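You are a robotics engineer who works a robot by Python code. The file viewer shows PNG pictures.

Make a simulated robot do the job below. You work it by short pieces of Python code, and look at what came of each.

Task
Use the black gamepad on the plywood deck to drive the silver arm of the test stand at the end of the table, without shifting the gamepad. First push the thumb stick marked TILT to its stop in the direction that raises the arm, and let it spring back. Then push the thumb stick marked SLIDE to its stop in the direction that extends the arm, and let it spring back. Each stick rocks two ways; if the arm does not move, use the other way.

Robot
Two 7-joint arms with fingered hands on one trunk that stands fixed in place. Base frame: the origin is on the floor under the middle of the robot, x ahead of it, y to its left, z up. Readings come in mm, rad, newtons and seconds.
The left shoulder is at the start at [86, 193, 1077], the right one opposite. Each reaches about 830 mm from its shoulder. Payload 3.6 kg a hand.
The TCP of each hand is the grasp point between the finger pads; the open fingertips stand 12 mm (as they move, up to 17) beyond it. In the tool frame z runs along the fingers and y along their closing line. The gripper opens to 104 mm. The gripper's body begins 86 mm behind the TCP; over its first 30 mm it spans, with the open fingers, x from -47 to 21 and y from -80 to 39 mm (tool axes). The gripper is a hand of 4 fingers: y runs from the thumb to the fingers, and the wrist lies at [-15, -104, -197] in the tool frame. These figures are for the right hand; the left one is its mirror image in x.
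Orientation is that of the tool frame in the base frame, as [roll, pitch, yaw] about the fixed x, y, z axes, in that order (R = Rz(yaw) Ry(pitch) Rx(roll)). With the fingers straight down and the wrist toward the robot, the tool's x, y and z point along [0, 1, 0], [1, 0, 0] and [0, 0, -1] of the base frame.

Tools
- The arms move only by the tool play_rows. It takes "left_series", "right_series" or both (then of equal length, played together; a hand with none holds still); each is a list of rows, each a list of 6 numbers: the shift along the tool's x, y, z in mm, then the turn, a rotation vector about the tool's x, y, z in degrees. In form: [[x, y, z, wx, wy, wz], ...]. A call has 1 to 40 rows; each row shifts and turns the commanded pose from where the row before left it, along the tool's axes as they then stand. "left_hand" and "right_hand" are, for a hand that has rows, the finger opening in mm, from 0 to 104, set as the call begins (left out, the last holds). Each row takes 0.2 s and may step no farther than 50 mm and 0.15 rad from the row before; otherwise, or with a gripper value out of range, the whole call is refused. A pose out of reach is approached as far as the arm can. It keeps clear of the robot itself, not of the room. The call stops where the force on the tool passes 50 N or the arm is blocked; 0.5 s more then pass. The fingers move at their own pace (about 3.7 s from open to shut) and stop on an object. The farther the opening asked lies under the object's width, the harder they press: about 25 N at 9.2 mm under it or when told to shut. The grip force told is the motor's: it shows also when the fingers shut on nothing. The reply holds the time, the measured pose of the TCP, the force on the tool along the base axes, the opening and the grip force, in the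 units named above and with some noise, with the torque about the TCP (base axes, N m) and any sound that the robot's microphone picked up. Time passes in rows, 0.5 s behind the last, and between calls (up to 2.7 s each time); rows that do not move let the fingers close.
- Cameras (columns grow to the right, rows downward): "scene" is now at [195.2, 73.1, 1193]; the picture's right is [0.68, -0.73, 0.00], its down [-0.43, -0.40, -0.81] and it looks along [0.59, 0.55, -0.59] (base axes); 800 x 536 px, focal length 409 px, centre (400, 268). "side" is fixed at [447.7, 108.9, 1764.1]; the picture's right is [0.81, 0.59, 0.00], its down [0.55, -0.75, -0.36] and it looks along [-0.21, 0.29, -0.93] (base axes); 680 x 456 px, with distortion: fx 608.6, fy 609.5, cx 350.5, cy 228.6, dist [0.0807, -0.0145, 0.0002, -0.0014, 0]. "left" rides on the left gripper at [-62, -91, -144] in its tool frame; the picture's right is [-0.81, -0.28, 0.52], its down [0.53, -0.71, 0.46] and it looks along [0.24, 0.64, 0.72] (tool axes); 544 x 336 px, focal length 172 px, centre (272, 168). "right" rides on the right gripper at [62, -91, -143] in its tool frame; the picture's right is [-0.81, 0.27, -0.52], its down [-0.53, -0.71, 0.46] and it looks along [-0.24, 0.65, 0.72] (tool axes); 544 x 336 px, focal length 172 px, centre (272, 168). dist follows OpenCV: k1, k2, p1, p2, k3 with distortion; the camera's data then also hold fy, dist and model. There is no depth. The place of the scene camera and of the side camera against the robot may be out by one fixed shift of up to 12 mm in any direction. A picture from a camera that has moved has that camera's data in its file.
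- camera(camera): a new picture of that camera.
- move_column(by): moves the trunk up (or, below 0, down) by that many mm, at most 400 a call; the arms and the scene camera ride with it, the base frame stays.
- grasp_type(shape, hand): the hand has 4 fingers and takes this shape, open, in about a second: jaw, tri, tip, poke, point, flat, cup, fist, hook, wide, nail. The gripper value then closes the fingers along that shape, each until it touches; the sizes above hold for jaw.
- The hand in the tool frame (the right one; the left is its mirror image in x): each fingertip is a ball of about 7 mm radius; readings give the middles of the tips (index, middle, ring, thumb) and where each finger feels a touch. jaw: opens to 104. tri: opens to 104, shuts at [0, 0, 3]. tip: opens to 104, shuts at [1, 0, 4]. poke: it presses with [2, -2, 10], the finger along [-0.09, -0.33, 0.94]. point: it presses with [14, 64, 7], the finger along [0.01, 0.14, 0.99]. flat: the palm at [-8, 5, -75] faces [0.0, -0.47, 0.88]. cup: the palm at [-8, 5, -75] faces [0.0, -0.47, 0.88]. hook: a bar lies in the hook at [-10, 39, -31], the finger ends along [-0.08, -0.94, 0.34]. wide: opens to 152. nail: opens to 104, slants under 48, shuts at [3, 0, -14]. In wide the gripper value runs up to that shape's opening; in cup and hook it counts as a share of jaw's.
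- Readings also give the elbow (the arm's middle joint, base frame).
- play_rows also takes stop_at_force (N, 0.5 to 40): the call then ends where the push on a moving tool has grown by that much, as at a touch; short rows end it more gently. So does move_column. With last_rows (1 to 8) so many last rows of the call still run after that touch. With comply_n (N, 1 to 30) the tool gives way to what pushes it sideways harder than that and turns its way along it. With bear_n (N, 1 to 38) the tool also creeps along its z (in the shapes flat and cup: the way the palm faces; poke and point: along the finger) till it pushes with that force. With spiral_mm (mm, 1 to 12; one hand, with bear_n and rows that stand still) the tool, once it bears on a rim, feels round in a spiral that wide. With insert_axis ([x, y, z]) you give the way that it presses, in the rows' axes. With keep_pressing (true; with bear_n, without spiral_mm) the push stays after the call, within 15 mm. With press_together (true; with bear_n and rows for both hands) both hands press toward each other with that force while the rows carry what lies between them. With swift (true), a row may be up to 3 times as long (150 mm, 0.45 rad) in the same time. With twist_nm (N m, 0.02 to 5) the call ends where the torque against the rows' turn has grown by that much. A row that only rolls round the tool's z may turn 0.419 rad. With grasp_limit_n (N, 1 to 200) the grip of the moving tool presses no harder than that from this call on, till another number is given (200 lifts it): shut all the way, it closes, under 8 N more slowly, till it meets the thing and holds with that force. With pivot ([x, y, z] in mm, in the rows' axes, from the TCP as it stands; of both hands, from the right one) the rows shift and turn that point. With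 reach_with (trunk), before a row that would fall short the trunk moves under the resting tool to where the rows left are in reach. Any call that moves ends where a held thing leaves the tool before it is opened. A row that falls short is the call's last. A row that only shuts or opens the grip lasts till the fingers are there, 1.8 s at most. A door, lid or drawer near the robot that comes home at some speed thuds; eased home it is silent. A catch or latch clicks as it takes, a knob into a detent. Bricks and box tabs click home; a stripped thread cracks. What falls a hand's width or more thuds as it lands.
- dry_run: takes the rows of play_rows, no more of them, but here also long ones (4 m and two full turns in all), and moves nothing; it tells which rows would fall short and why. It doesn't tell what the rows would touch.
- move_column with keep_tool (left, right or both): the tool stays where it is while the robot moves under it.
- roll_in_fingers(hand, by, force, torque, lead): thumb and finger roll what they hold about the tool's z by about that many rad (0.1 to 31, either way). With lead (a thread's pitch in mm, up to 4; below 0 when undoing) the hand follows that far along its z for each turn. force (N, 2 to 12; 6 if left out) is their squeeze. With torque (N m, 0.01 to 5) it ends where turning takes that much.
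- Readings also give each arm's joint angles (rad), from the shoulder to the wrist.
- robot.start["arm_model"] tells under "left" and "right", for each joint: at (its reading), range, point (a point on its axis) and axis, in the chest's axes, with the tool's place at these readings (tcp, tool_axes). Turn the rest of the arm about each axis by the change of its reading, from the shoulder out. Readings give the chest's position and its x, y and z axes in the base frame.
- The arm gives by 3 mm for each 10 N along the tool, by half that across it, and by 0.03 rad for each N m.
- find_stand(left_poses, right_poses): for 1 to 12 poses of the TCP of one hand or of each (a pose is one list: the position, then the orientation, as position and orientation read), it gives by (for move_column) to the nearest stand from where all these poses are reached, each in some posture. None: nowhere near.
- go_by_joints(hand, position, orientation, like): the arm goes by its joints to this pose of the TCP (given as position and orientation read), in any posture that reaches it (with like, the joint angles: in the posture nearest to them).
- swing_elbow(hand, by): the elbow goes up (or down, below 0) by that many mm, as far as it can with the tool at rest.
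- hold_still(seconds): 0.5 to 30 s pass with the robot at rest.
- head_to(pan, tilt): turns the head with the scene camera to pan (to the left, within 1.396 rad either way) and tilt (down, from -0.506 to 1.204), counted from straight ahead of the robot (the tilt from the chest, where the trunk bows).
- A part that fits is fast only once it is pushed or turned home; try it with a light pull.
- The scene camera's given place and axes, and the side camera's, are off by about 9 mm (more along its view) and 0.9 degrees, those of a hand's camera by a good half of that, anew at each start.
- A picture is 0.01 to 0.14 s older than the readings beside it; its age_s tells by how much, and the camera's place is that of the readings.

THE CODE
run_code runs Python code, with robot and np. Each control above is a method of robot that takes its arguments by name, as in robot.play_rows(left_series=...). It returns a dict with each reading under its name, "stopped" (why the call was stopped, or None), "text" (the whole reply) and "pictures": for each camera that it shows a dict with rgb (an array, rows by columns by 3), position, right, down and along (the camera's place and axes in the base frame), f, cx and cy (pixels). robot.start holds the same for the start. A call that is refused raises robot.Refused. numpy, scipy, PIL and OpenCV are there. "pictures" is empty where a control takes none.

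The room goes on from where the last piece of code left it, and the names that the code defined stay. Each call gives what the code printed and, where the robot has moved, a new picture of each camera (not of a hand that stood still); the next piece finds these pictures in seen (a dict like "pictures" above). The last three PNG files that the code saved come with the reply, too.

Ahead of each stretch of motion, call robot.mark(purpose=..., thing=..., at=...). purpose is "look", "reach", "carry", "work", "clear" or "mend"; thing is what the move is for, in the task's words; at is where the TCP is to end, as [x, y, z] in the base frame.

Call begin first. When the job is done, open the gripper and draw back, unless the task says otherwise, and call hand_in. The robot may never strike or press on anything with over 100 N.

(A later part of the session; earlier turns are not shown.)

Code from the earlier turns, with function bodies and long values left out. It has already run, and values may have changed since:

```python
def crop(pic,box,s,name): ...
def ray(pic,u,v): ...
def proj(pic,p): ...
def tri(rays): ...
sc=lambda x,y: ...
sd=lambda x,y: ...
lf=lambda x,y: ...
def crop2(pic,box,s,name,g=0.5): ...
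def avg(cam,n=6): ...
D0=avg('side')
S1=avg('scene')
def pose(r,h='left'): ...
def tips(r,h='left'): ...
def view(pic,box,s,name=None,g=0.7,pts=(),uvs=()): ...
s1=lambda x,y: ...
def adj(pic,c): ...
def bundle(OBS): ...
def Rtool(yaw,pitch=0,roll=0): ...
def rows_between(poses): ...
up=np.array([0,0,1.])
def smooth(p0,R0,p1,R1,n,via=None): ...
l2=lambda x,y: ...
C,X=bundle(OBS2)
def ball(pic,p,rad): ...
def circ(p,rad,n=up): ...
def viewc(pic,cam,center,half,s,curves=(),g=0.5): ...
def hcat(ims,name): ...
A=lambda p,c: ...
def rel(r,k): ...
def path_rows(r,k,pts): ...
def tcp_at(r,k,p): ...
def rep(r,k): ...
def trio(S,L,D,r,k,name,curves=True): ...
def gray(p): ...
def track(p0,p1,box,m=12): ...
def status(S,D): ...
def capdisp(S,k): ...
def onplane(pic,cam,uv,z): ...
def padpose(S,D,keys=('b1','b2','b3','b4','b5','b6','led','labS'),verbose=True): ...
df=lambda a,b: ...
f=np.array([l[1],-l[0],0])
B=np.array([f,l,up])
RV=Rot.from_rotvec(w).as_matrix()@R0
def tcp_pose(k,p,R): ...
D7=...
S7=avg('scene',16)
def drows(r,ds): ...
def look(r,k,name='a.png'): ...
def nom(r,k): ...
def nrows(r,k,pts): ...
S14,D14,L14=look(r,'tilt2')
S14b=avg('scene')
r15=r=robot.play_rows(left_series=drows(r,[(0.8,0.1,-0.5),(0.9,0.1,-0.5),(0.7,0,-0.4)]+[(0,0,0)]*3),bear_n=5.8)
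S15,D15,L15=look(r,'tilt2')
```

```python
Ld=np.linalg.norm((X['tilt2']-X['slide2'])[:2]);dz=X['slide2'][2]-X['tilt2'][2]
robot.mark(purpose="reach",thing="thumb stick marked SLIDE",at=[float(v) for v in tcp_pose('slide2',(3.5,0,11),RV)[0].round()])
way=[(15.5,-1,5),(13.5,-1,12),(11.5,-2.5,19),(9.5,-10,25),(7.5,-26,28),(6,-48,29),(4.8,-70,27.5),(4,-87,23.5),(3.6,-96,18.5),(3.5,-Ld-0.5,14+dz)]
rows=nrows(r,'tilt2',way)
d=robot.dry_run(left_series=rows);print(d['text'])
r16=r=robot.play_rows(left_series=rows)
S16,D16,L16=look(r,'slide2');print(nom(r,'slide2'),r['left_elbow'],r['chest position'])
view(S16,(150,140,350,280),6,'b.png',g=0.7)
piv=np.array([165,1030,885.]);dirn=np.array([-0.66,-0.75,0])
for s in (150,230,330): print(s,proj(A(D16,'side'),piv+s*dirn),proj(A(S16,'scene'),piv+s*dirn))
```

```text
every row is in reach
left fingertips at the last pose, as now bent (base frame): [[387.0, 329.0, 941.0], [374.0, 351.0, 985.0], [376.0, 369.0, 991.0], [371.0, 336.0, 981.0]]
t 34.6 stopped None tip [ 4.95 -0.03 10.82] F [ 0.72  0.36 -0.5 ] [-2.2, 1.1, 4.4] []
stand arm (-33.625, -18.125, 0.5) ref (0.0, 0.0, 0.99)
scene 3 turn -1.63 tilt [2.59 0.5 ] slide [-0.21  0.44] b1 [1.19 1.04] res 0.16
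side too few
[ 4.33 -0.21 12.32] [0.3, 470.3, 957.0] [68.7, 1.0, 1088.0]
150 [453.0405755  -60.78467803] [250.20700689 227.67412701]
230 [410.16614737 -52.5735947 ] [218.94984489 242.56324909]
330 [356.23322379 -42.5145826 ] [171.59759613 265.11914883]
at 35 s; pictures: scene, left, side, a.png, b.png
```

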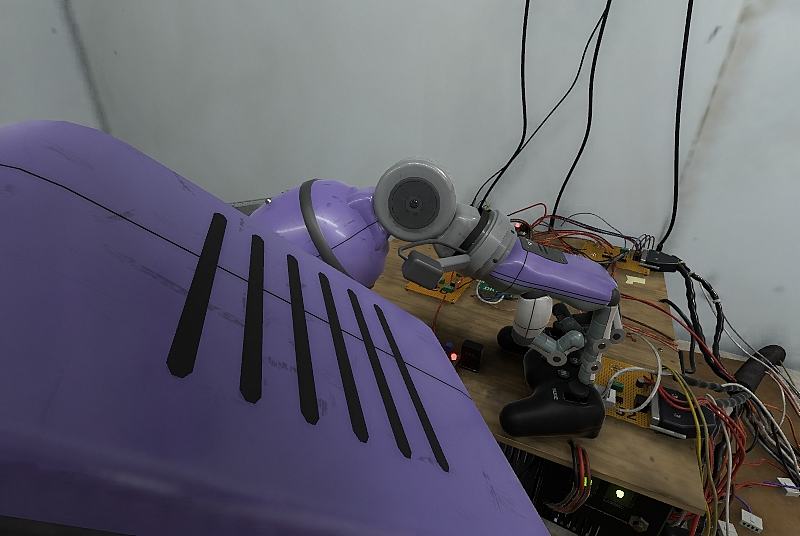

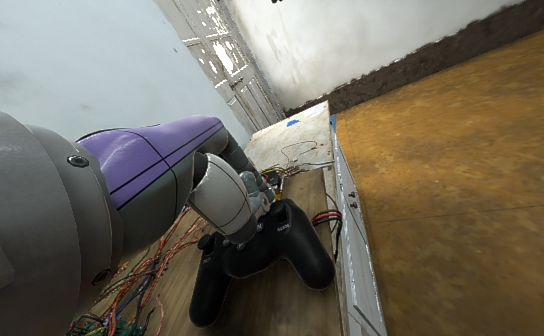

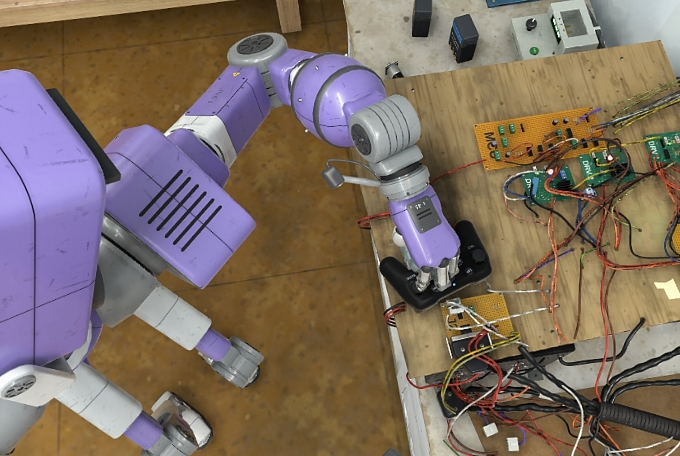

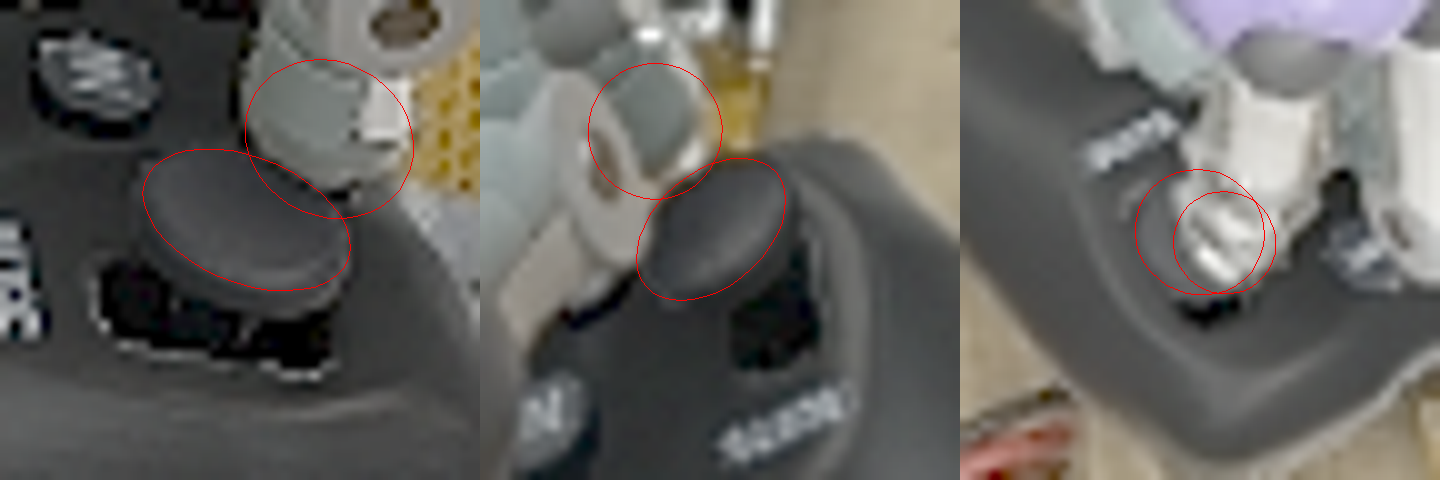

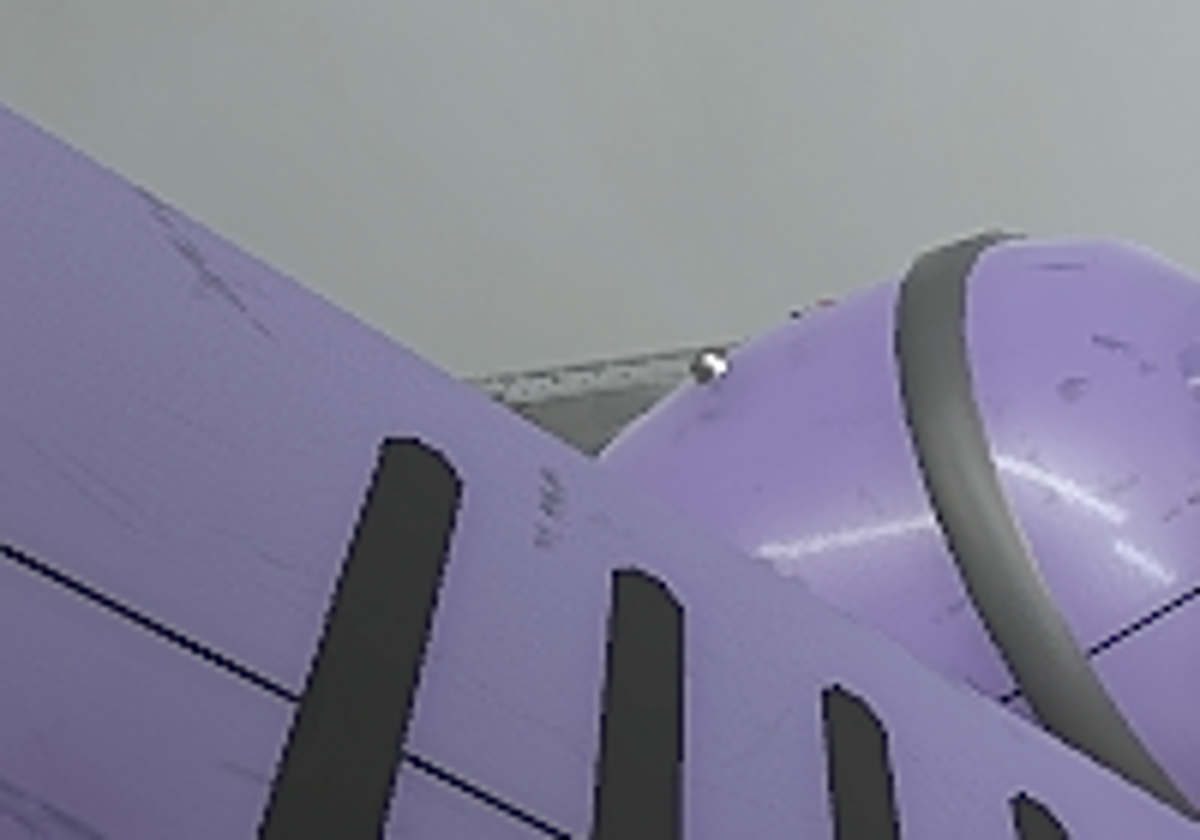

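```python
robot.mark(purpose="look",thing="silver arm of the test stand",at=[float(v) for v in pose(r)[0].round()])
r17=r=robot.head_to(pan=1.15,tilt=0.25)
S17=avg('scene');D17=avg('side');L17=avg('left')
print(S17['position'],nom(r,'slide2'),proj(A(S17,'scene'),X['slide2']))
view(S17,(0,240,260,420),5,'b.png',g=0.7)
hcat([viewc(p,c,X['tilt2']-3*up,24,10,[circ(X['tilt2'],9)]) for p,c in ((L17,'left'),(D17,'side'))],'a.png')
```

```text
[ 164.7  107.1 1236.4] [ 4.33 -0.44 12.32] [517.19864624 520.85200678]
at 36 s; pictures: scene, side, b.png, a.png
```

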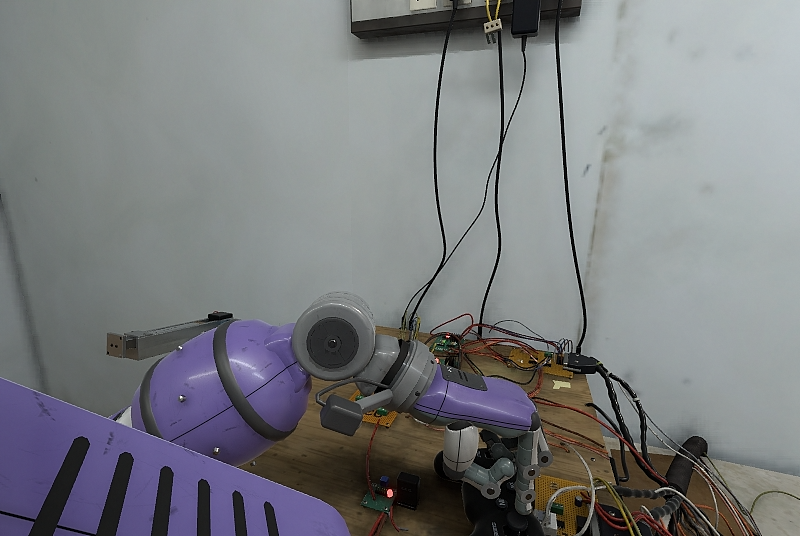

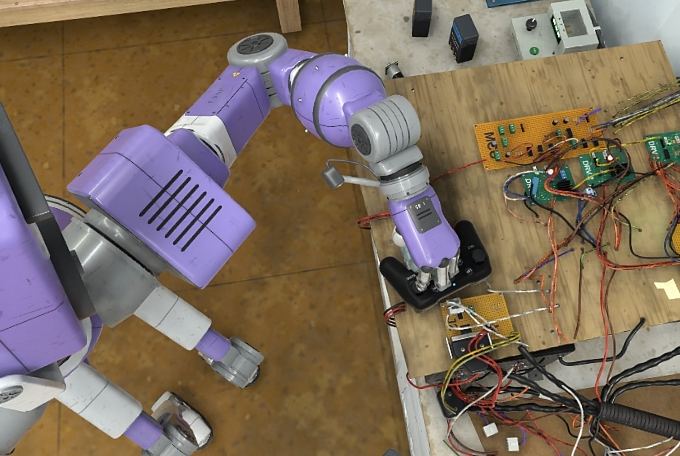

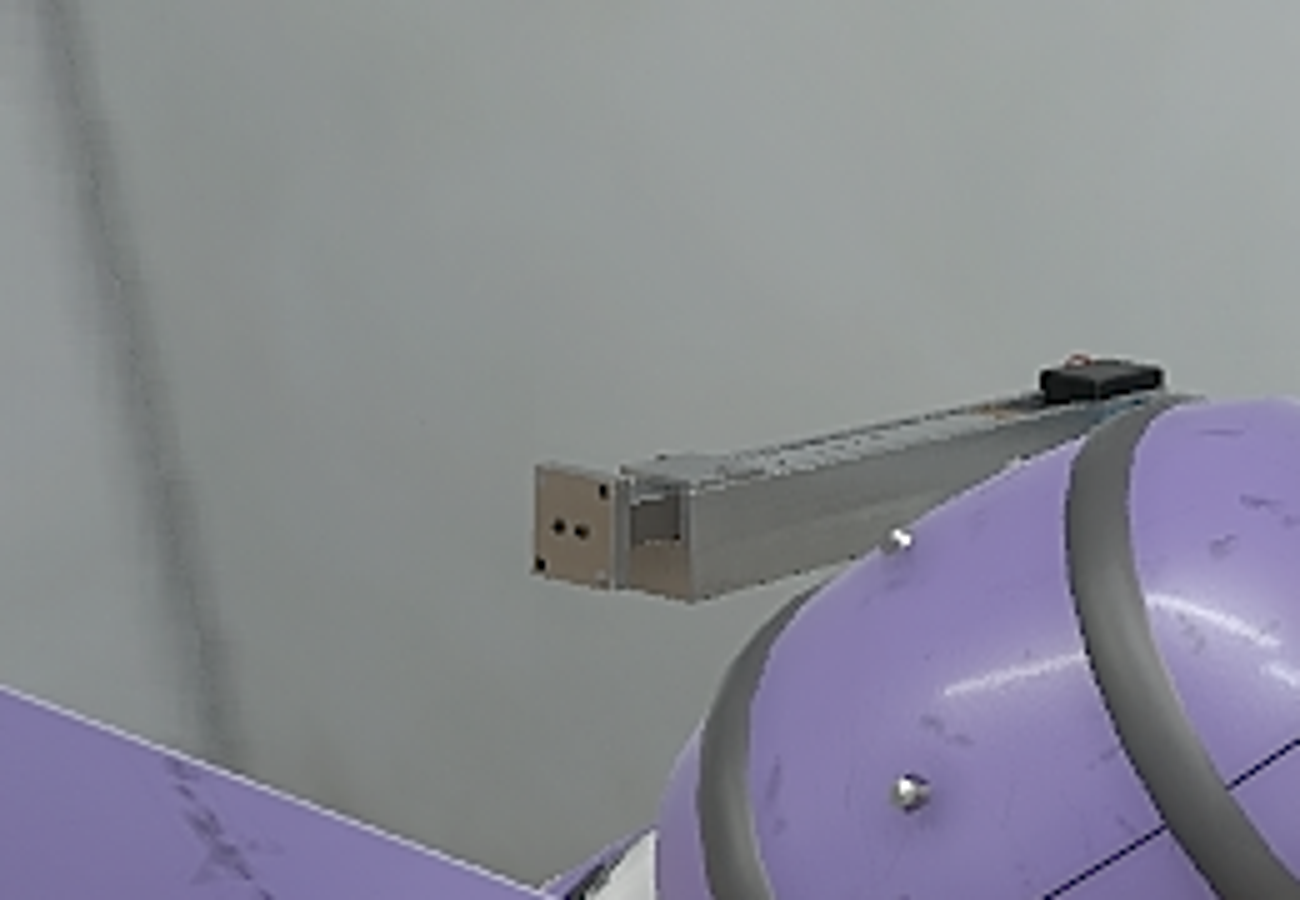

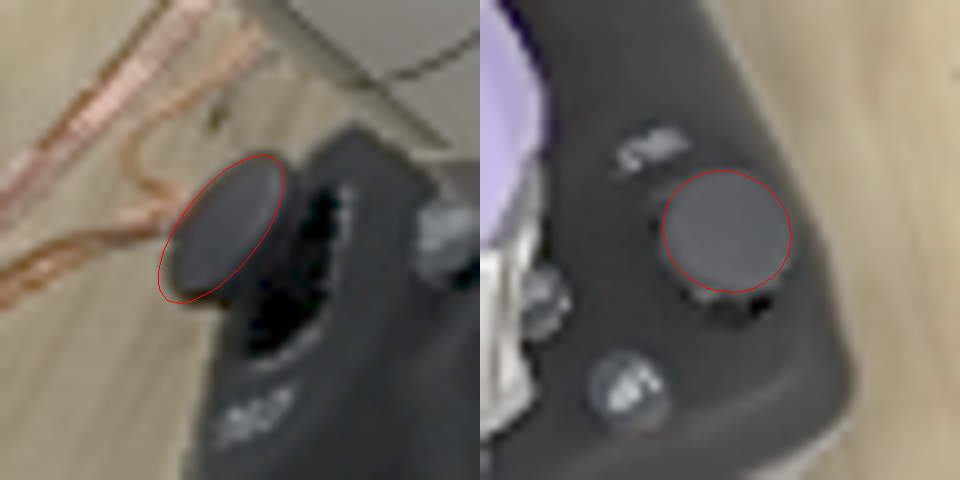

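```python
# table axis from the deck's edges in the side camera
a=onplane(D0,'side',(335,88),885);b=onplane(D0,'side',(409,377),885);c=onplane(D0,'side',(660,41),885)
print(a,b,c);n=(a-c);n/=np.linalg.norm(n);print('front normal',n,(b-a)/np.linalg.norm(b-a))
q=A(S17,'scene');u=lambda x,y:(x/5,240+y/5)
for e in [((693,490),(1040,423)),((697,600),(880,552))]:
    N=np.cross(ray(q,*u(*e[0]))[1],ray(q,*u(*e[1]))[1])
    print('elevation',np.degrees(np.arctan(-(N@n)/(N@up))))
q=A(S1,'scene');u=lambda x,y:(240+x/6,80+y/6)
for e in [((243,215),(303,735)),((165,215),(232,700)),((330,300),(372,700))]:
    N=np.cross(ray(q,*u(*e[0]))[1],ray(q,*u(*e[1]))[1])
    print('start elevation',np.degrees(np.arctan(-(N@n)/(N@up))))
```

```text
[ 78.11736034 542.87076384 885.        ] [442.89740958 227.54445985 885.        ] [467.01485764 931.31519264 885.        ]
front normal [-0.70751879 -0.70669453  0.        ] [ 0.75652645 -0.65396309  0.        ]
elevation 11.792526701643656
elevation 10.97229702421361
start elevation -89.60141320594245
start elevation 89.7029368730696
start elevation -89.9228801497633
at 36 s; pictures: none, as the robot has not moved
```

```python
def look2(r,k):
    rep(r,k);print(nom(r,k))
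    if 'left_mean force' in r: print('meanF',(B@r['left_mean force']).round(2))
    S=avg('scene',3);D=avg('side',3);L=avg('left',3)
    print('pad near grip',track(D17,D,(376,255,398,280),5),'far end',track(D17,D,(468,222,494,280),5),'arm tip',track(S17,S,(104,330,124,360),60))
    hcat([viewc(p,c,X[k]+4*f,24,10,[circ(X[k],9)]) for p,c in ((S,'scene'),(L,'left'),(D,'side'))],'a.png')
    return S,D,L
robot.mark(purpose="reach",thing="thumb stick marked SLIDE",at=[float(v) for v in tcp_pose('slide2',(3,0,7.8),RV)[0].round()])
r=robot.play_rows(left_series=nrows(r,'slide2',[(3.4,-0.4,9.8),(2.8,-0.4,7.8)]))
rep(r,'slide2');n0=nom(r,'slide2');print(n0)
robot.mark(purpose="work",thing="thumb stick marked SLIDE",at=[float(v) for v in tcp_pose('slide2',(15,0,1),RV)[0].round()])
ds=np.array([(0,0,0),(0,0,0),(0.4,0,-0.2),(1.2,0,-0.4),(1.8,0,-0.6),(1.9,0,-0.7),(1.9,0,-0.7),(1.8,0,-0.7),(1.5,0,-0.6),(0.9,0,-0.4)],float)
ds[:,0]*=(14.8-n0[0])/ds[:,0].sum();ds[:4,1]=(-0.4-n0[1])/4
r18=r=robot.play_rows(left_series=drows(r,list(ds)+[(0,0,0)]*3),bear_n=5.3)
S18,D18,L18=look2(r,'slide2')
```

```text
t 36.5 stopped None tip [2.63 0.38 5.02] F [ 0.18  0.09 -0.2 ] [-2.2, 1.1, 4.4] []
[2.01 0.19 6.52]
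t 39.3 stopped None tip [15.78 -0.67 -1.88] F [0.31 0.04 4.2 ] [-2.2, 1.1, 4.4] ['left_touch: [[-2.3, -2.2, 6.5], -, -, -]', 'heard: thud']
[15.16 -0.86 -0.38]
meanF [-0.35 -0.37  3.18]
pad near grip (0.0, 0.0, 1.0) far end (0.0, 0.0, 1.0) arm tip (-11.25, 2.125, 0.95)
at 40 s; pictures: scene, left, side, a.png
```

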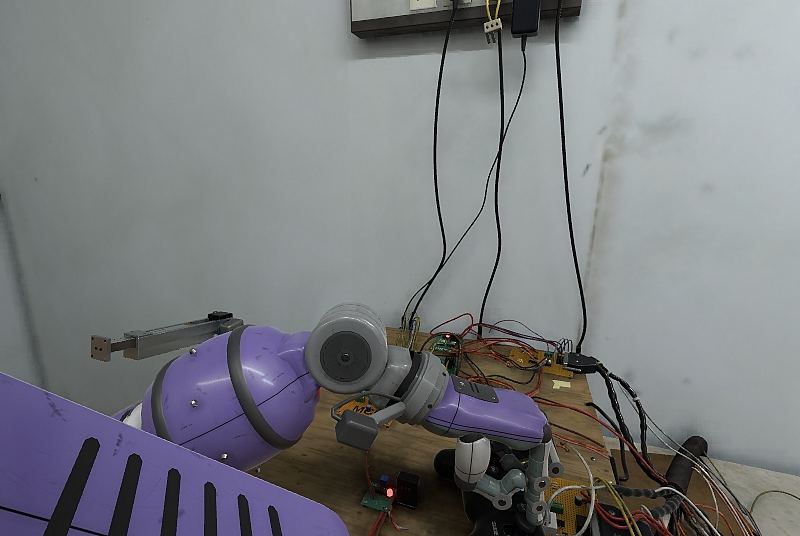

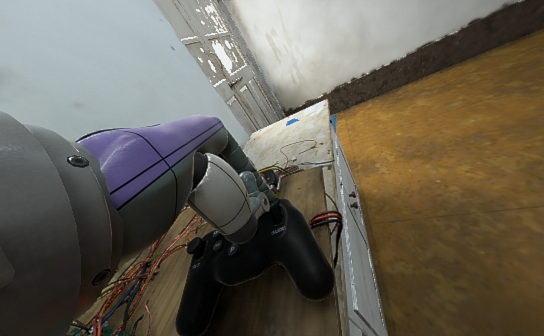

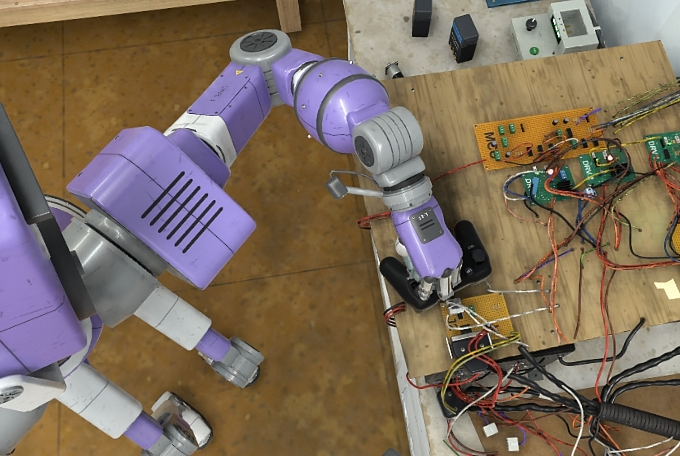

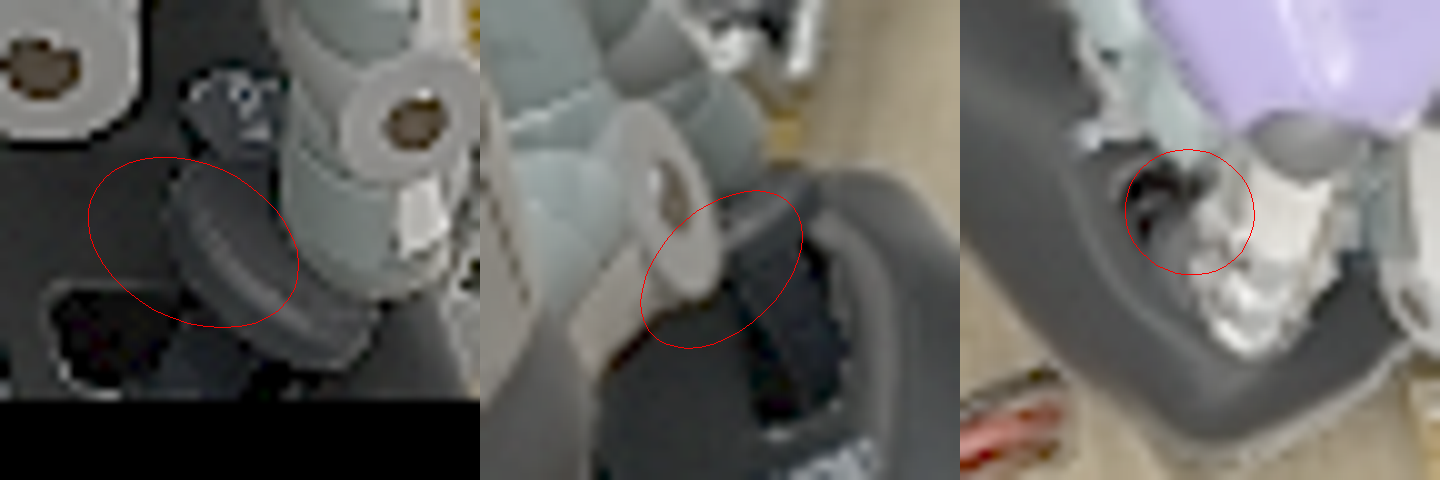

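```python
S19=avg('scene',8);D19=avg('side',4)
print('cap',track(S18,S19,(513,510,525,530),4))
def capcurve(k,th,h=19.5):
    th=np.radians(th);n=np.sin(th)*f+np.cos(th)*up
    return circ(X[k]-h*up+h*n,9,n)
hcat([viewc(S15,'scene',X['tilt2']+6*f,16,14,[capcurve('tilt2',24)],g=0.4),viewc(S19,'scene',X['slide2']+6*f,16,14,[capcurve('slide2',24)],g=0.4),viewc(S17,'scene',X['slide2']+6*f,16,14,[capcurve('slide2',0)],g=0.4)],'a.png')
view(S19,(0,240,260,420),4,'b.png',g=0.7)
print('pad',track(D17,D19,(376,255,398,280),5),track(D17,D19,(468,222,494,280),5))
```

```text
cap (-0.25, 0.0, 0.99)
pad (0.0, 0.0, 1.0) (0.0, 0.0, 1.0)
at 43 s; pictures: a.png, b.png
```

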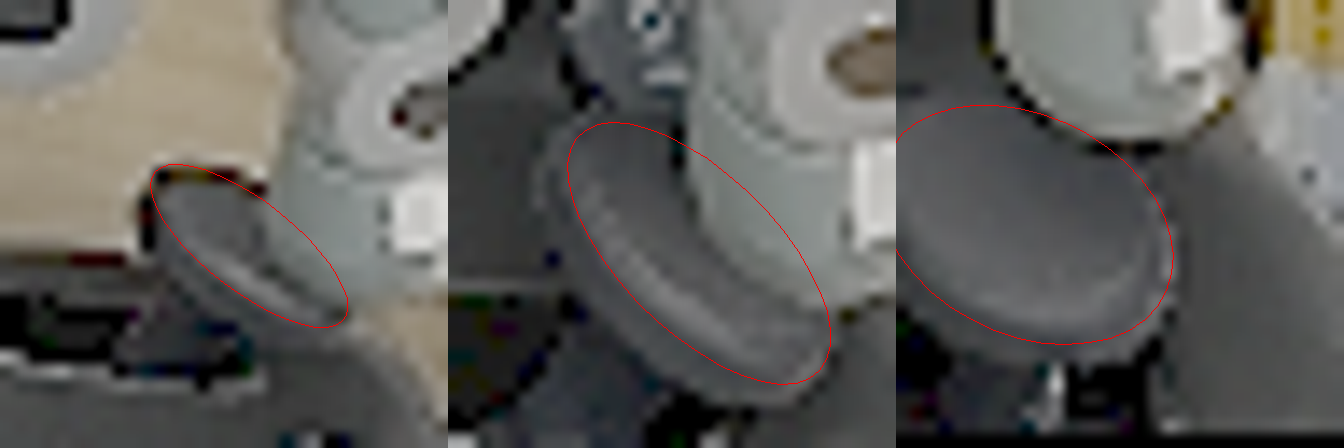

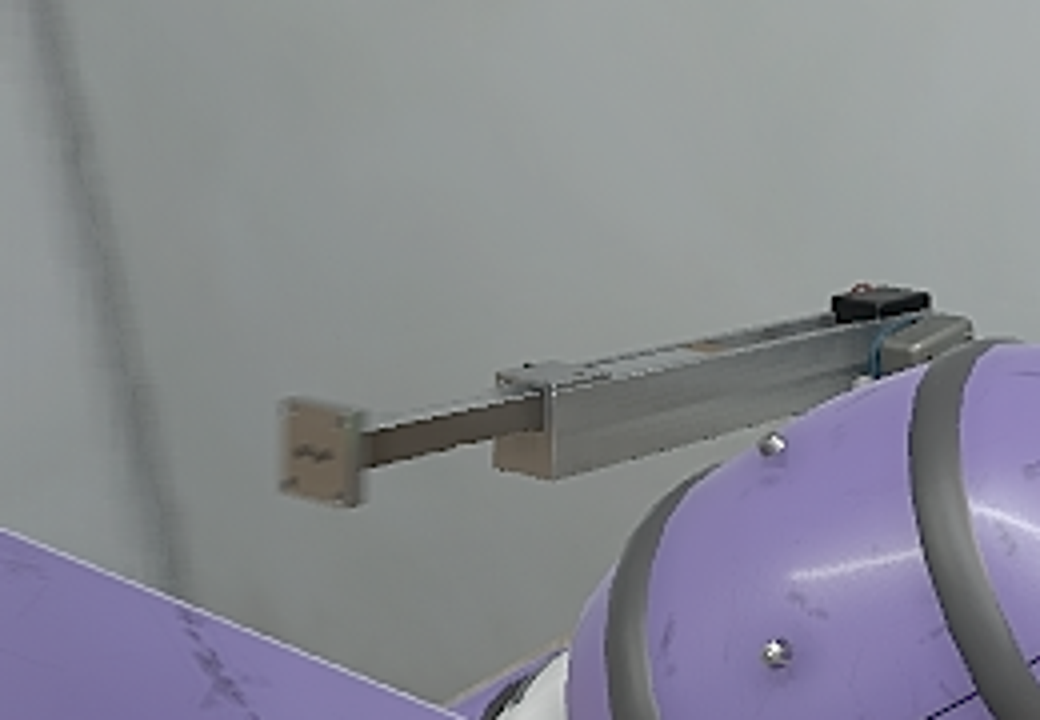

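```python
p0,R0=pose(r)
goal=np.array([365,365,1075.])
ps=smooth(p0,R0,goal,R0,9,via=p0+np.array([-6,3,85.]))
rows=rows_between(ps)
d=robot.dry_run(left_series=rows);print(d['text'])
if 'every row is in reach' in d['text']:
    robot.mark(purpose="clear",thing="thumb stick marked SLIDE",at=[float(v) for v in goal])
    r=robot.play_rows(left_series=rows)
    print(r['text'])
    if r['stopped'] is None and r['left_position'][2]>1050:
        r=robot.grasp_type(shape='jaw',hand='left');print(r['left_gripper_width'],r['left_position'])
    S20=avg('scene',4);D20=avg('side',6);L20=avg('left',3)
    hcat([view(p,(365,205,505,325),5,g=0.5) for p in (D0,D20)],'a.png')
    hcat([viewc(p,c,X[k],16,10,[circ(X[k],9)],g=0.4) for k in ('tilt2','slide2') for p,c in ((S20,'scene'),(L20,'left'))],'b.png')
    print('pad vs start',track(D0,D20,(376,255,398,280),5),track(D0,D20,(405,275,445,312),5),'since first nudge',track(D7,D20,(405,275,445,312),5))
```

```text
every row is in reach
left fingertips at the last pose, as now bent (base frame): [[366.0, 363.0, 1071.0], [353.0, 385.0, 1116.0], [355.0, 403.0, 1121.0], [349.0, 370.0, 1112.0]]
time_s: 47.0
left_position: [364.1, 364.1, 1073.0]
left_orientation: [2.803, 0.089, 1.137]
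left_force: [0.5, 0.0, 0.0]
left_moment: [-0.02, 0.06, -0.02]
left_gripper_width: 0.0
left_grasp_force: 0.0
left_shape: poke
left_fingertips: [[-1.7, -0.4, 2.7], [9.2, -4.3, -46.9], [25.8, -7.4, -54.5], [-5.7, -3.2, -41.7]]
left_joint angles: [0.026, 1.204, 1.428, 2.155, 1.906, -1.442, 0.007]
left_elbow: [41.9, 492.4, 1002.6]
right_position: [576.8, 38.5, 1122.9]
right_orientation: [3.139, -0.001, 1.57]
right_force: [-0.5, 0.1, 0.3]
right_moment: [-0.04, -0.02, 0.01]
right_gripper_width: 103.7
right_grasp_force: 0.1
right_shape: jaw
right_fingertips: [[6.3, 57.8, 3.1], [-11.5, 59.1, 4.5], [-28.4, 58.2, 0.1], [-0.2, -58.8, 1.8]]
right_joint angles: [2.62, 0.19, -1.405, 1.342, -1.784, 1.653, -2.014]
right_elbow: [362.2, -222.7, 1217.4]
left joints allow a turn about the tool's z of: [1.92, -1.396]
trunk travel left (down, up): [-305.0, 231.0]
chest position: [70.1, -0.2, 1087.5]
chest axes: [[0.8292, 0.0, -0.5589], [0.0, 1.0, 0.0], [0.5589, 0.0, 0.8292]]
head pan, tilt: [1.148, 0.25]
94.1 [364.4, 364.1, 1072.8]
pad vs start (0.5, -1.0, 0.97) (0.125, 0.0, 0.98) since first nudge (0.125, -0.125, 1.0)
at 48 s; pictures: scene, left, side, a.png, b.png
```

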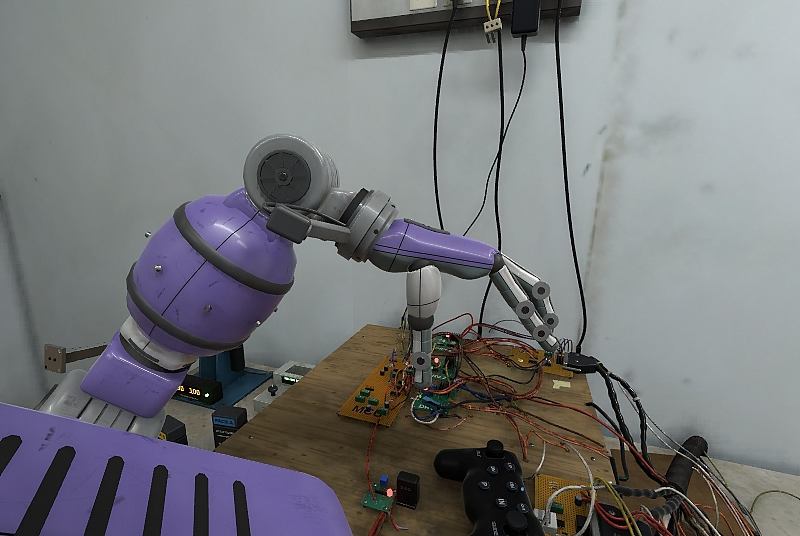

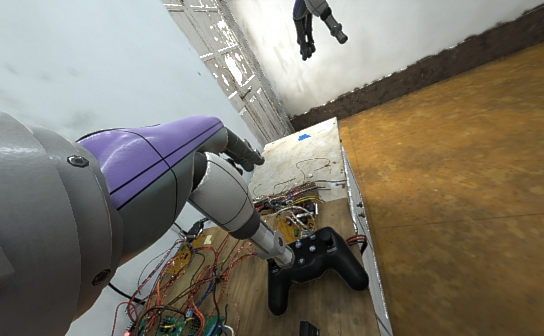

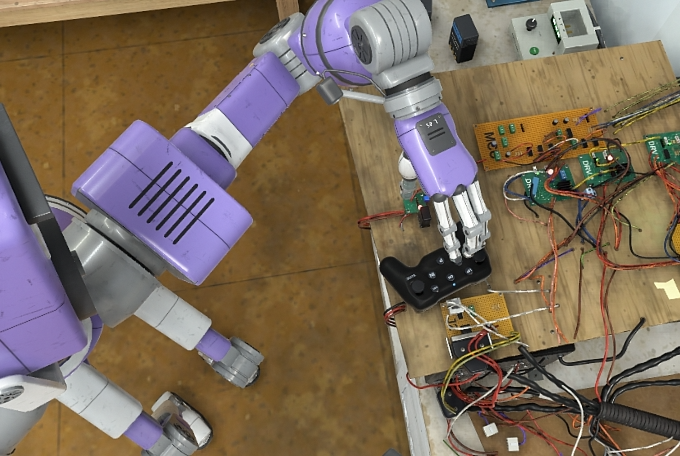

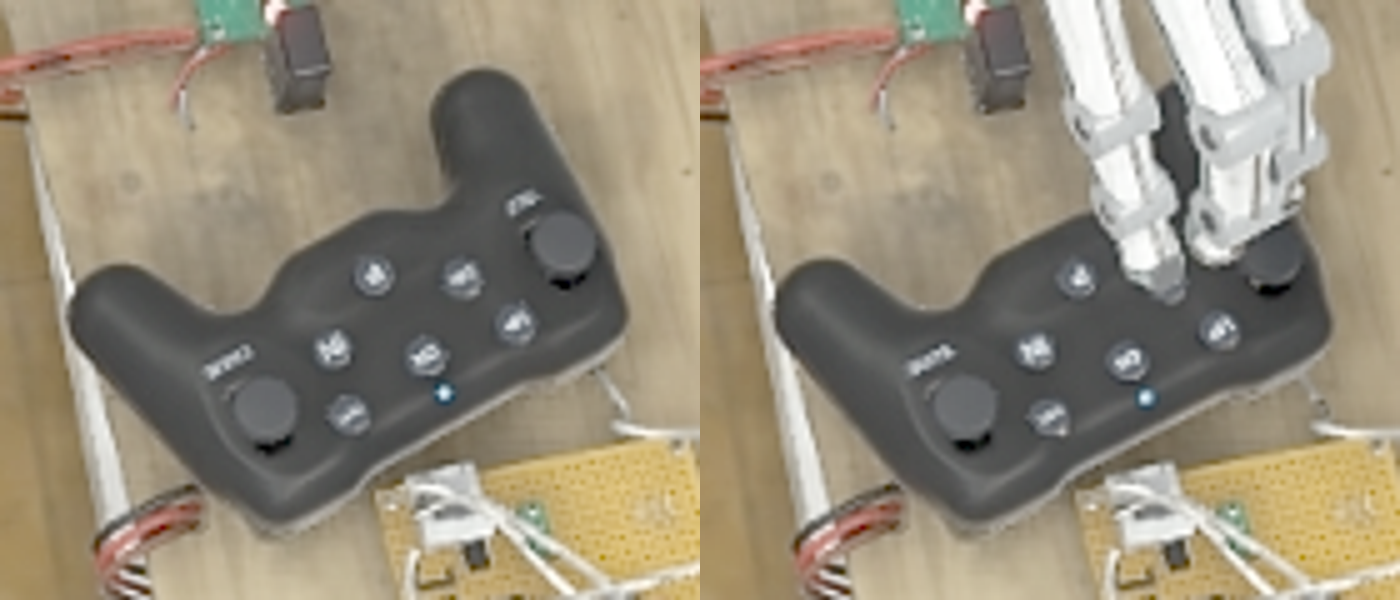

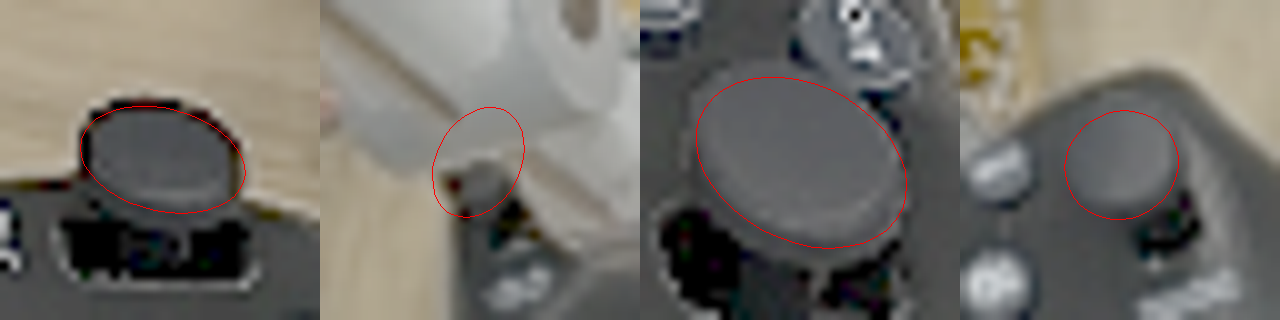

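```python
S21=avg('scene',12)
view(S21,(160,360,250,420),14,'a.png',g=0.8)
view(S21,(20,300,330,460),4,'b.png',g=0.7)
print(track(S20,S21,(40,340,70,376),8))
```

```text
(0.0, 0.0, 1.0)
at 48 s; pictures: a.png, b.png
```

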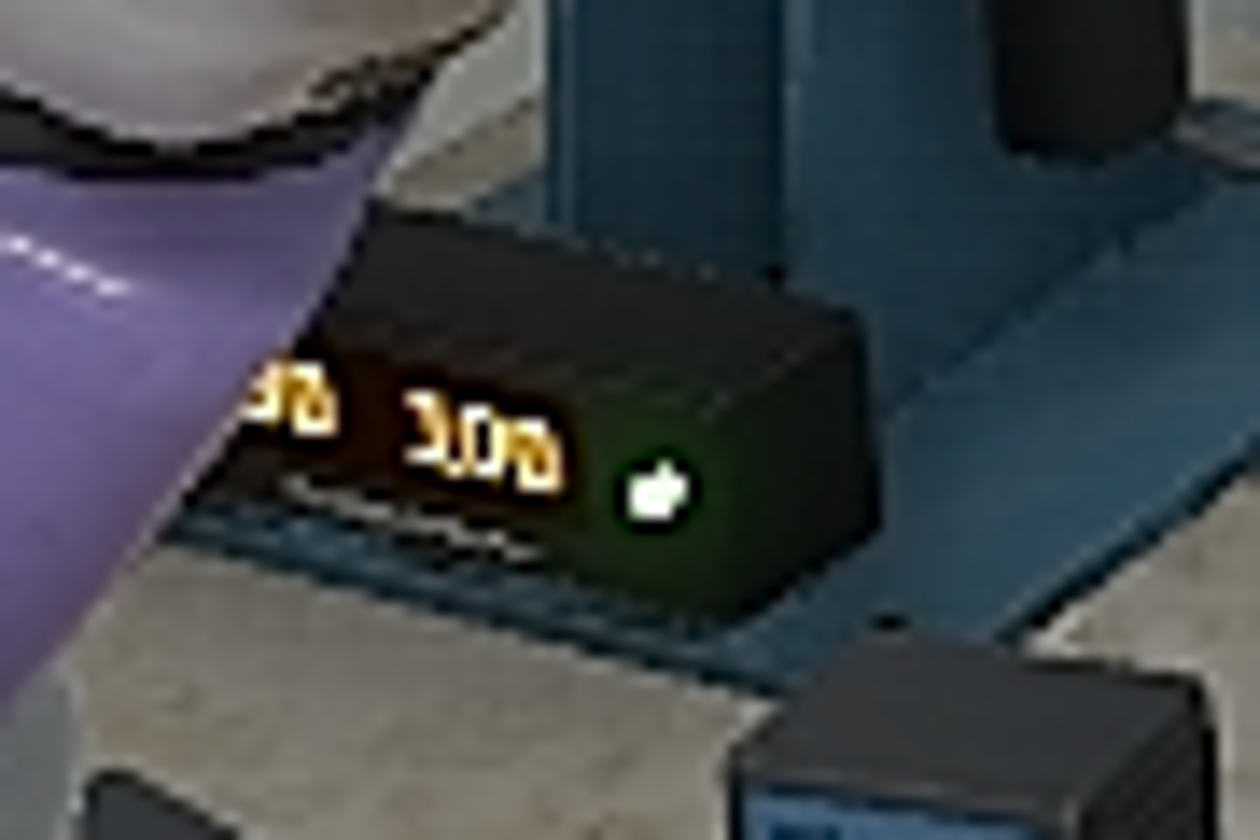

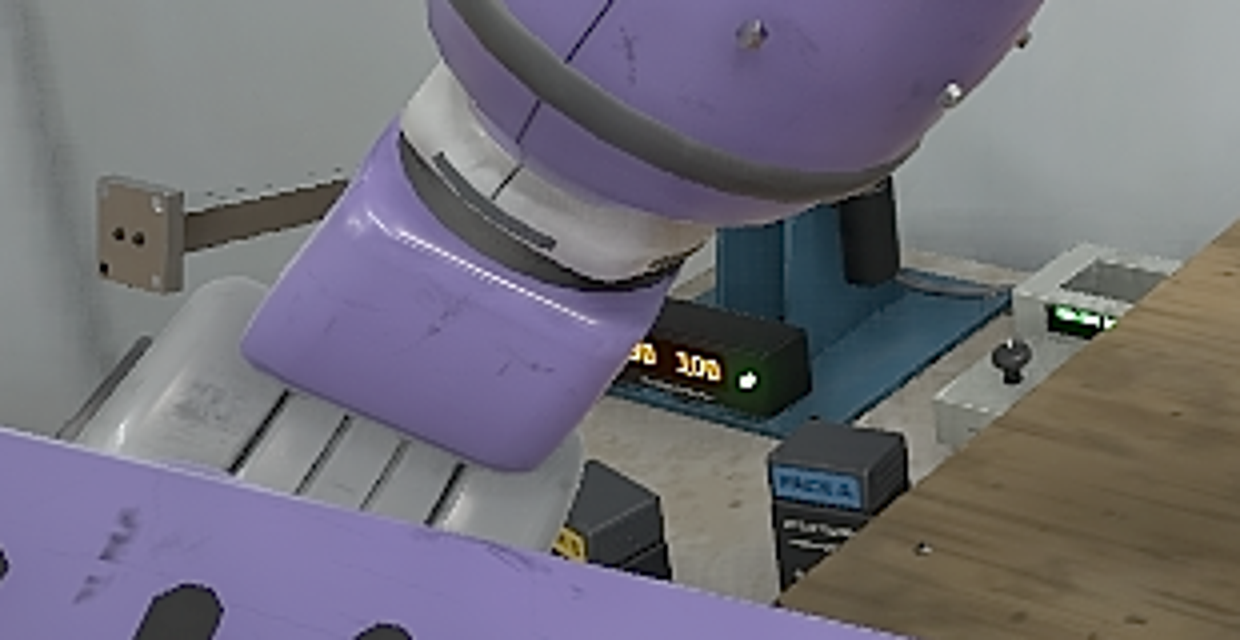

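Request:
hand_in()

```text
Handed in.
```

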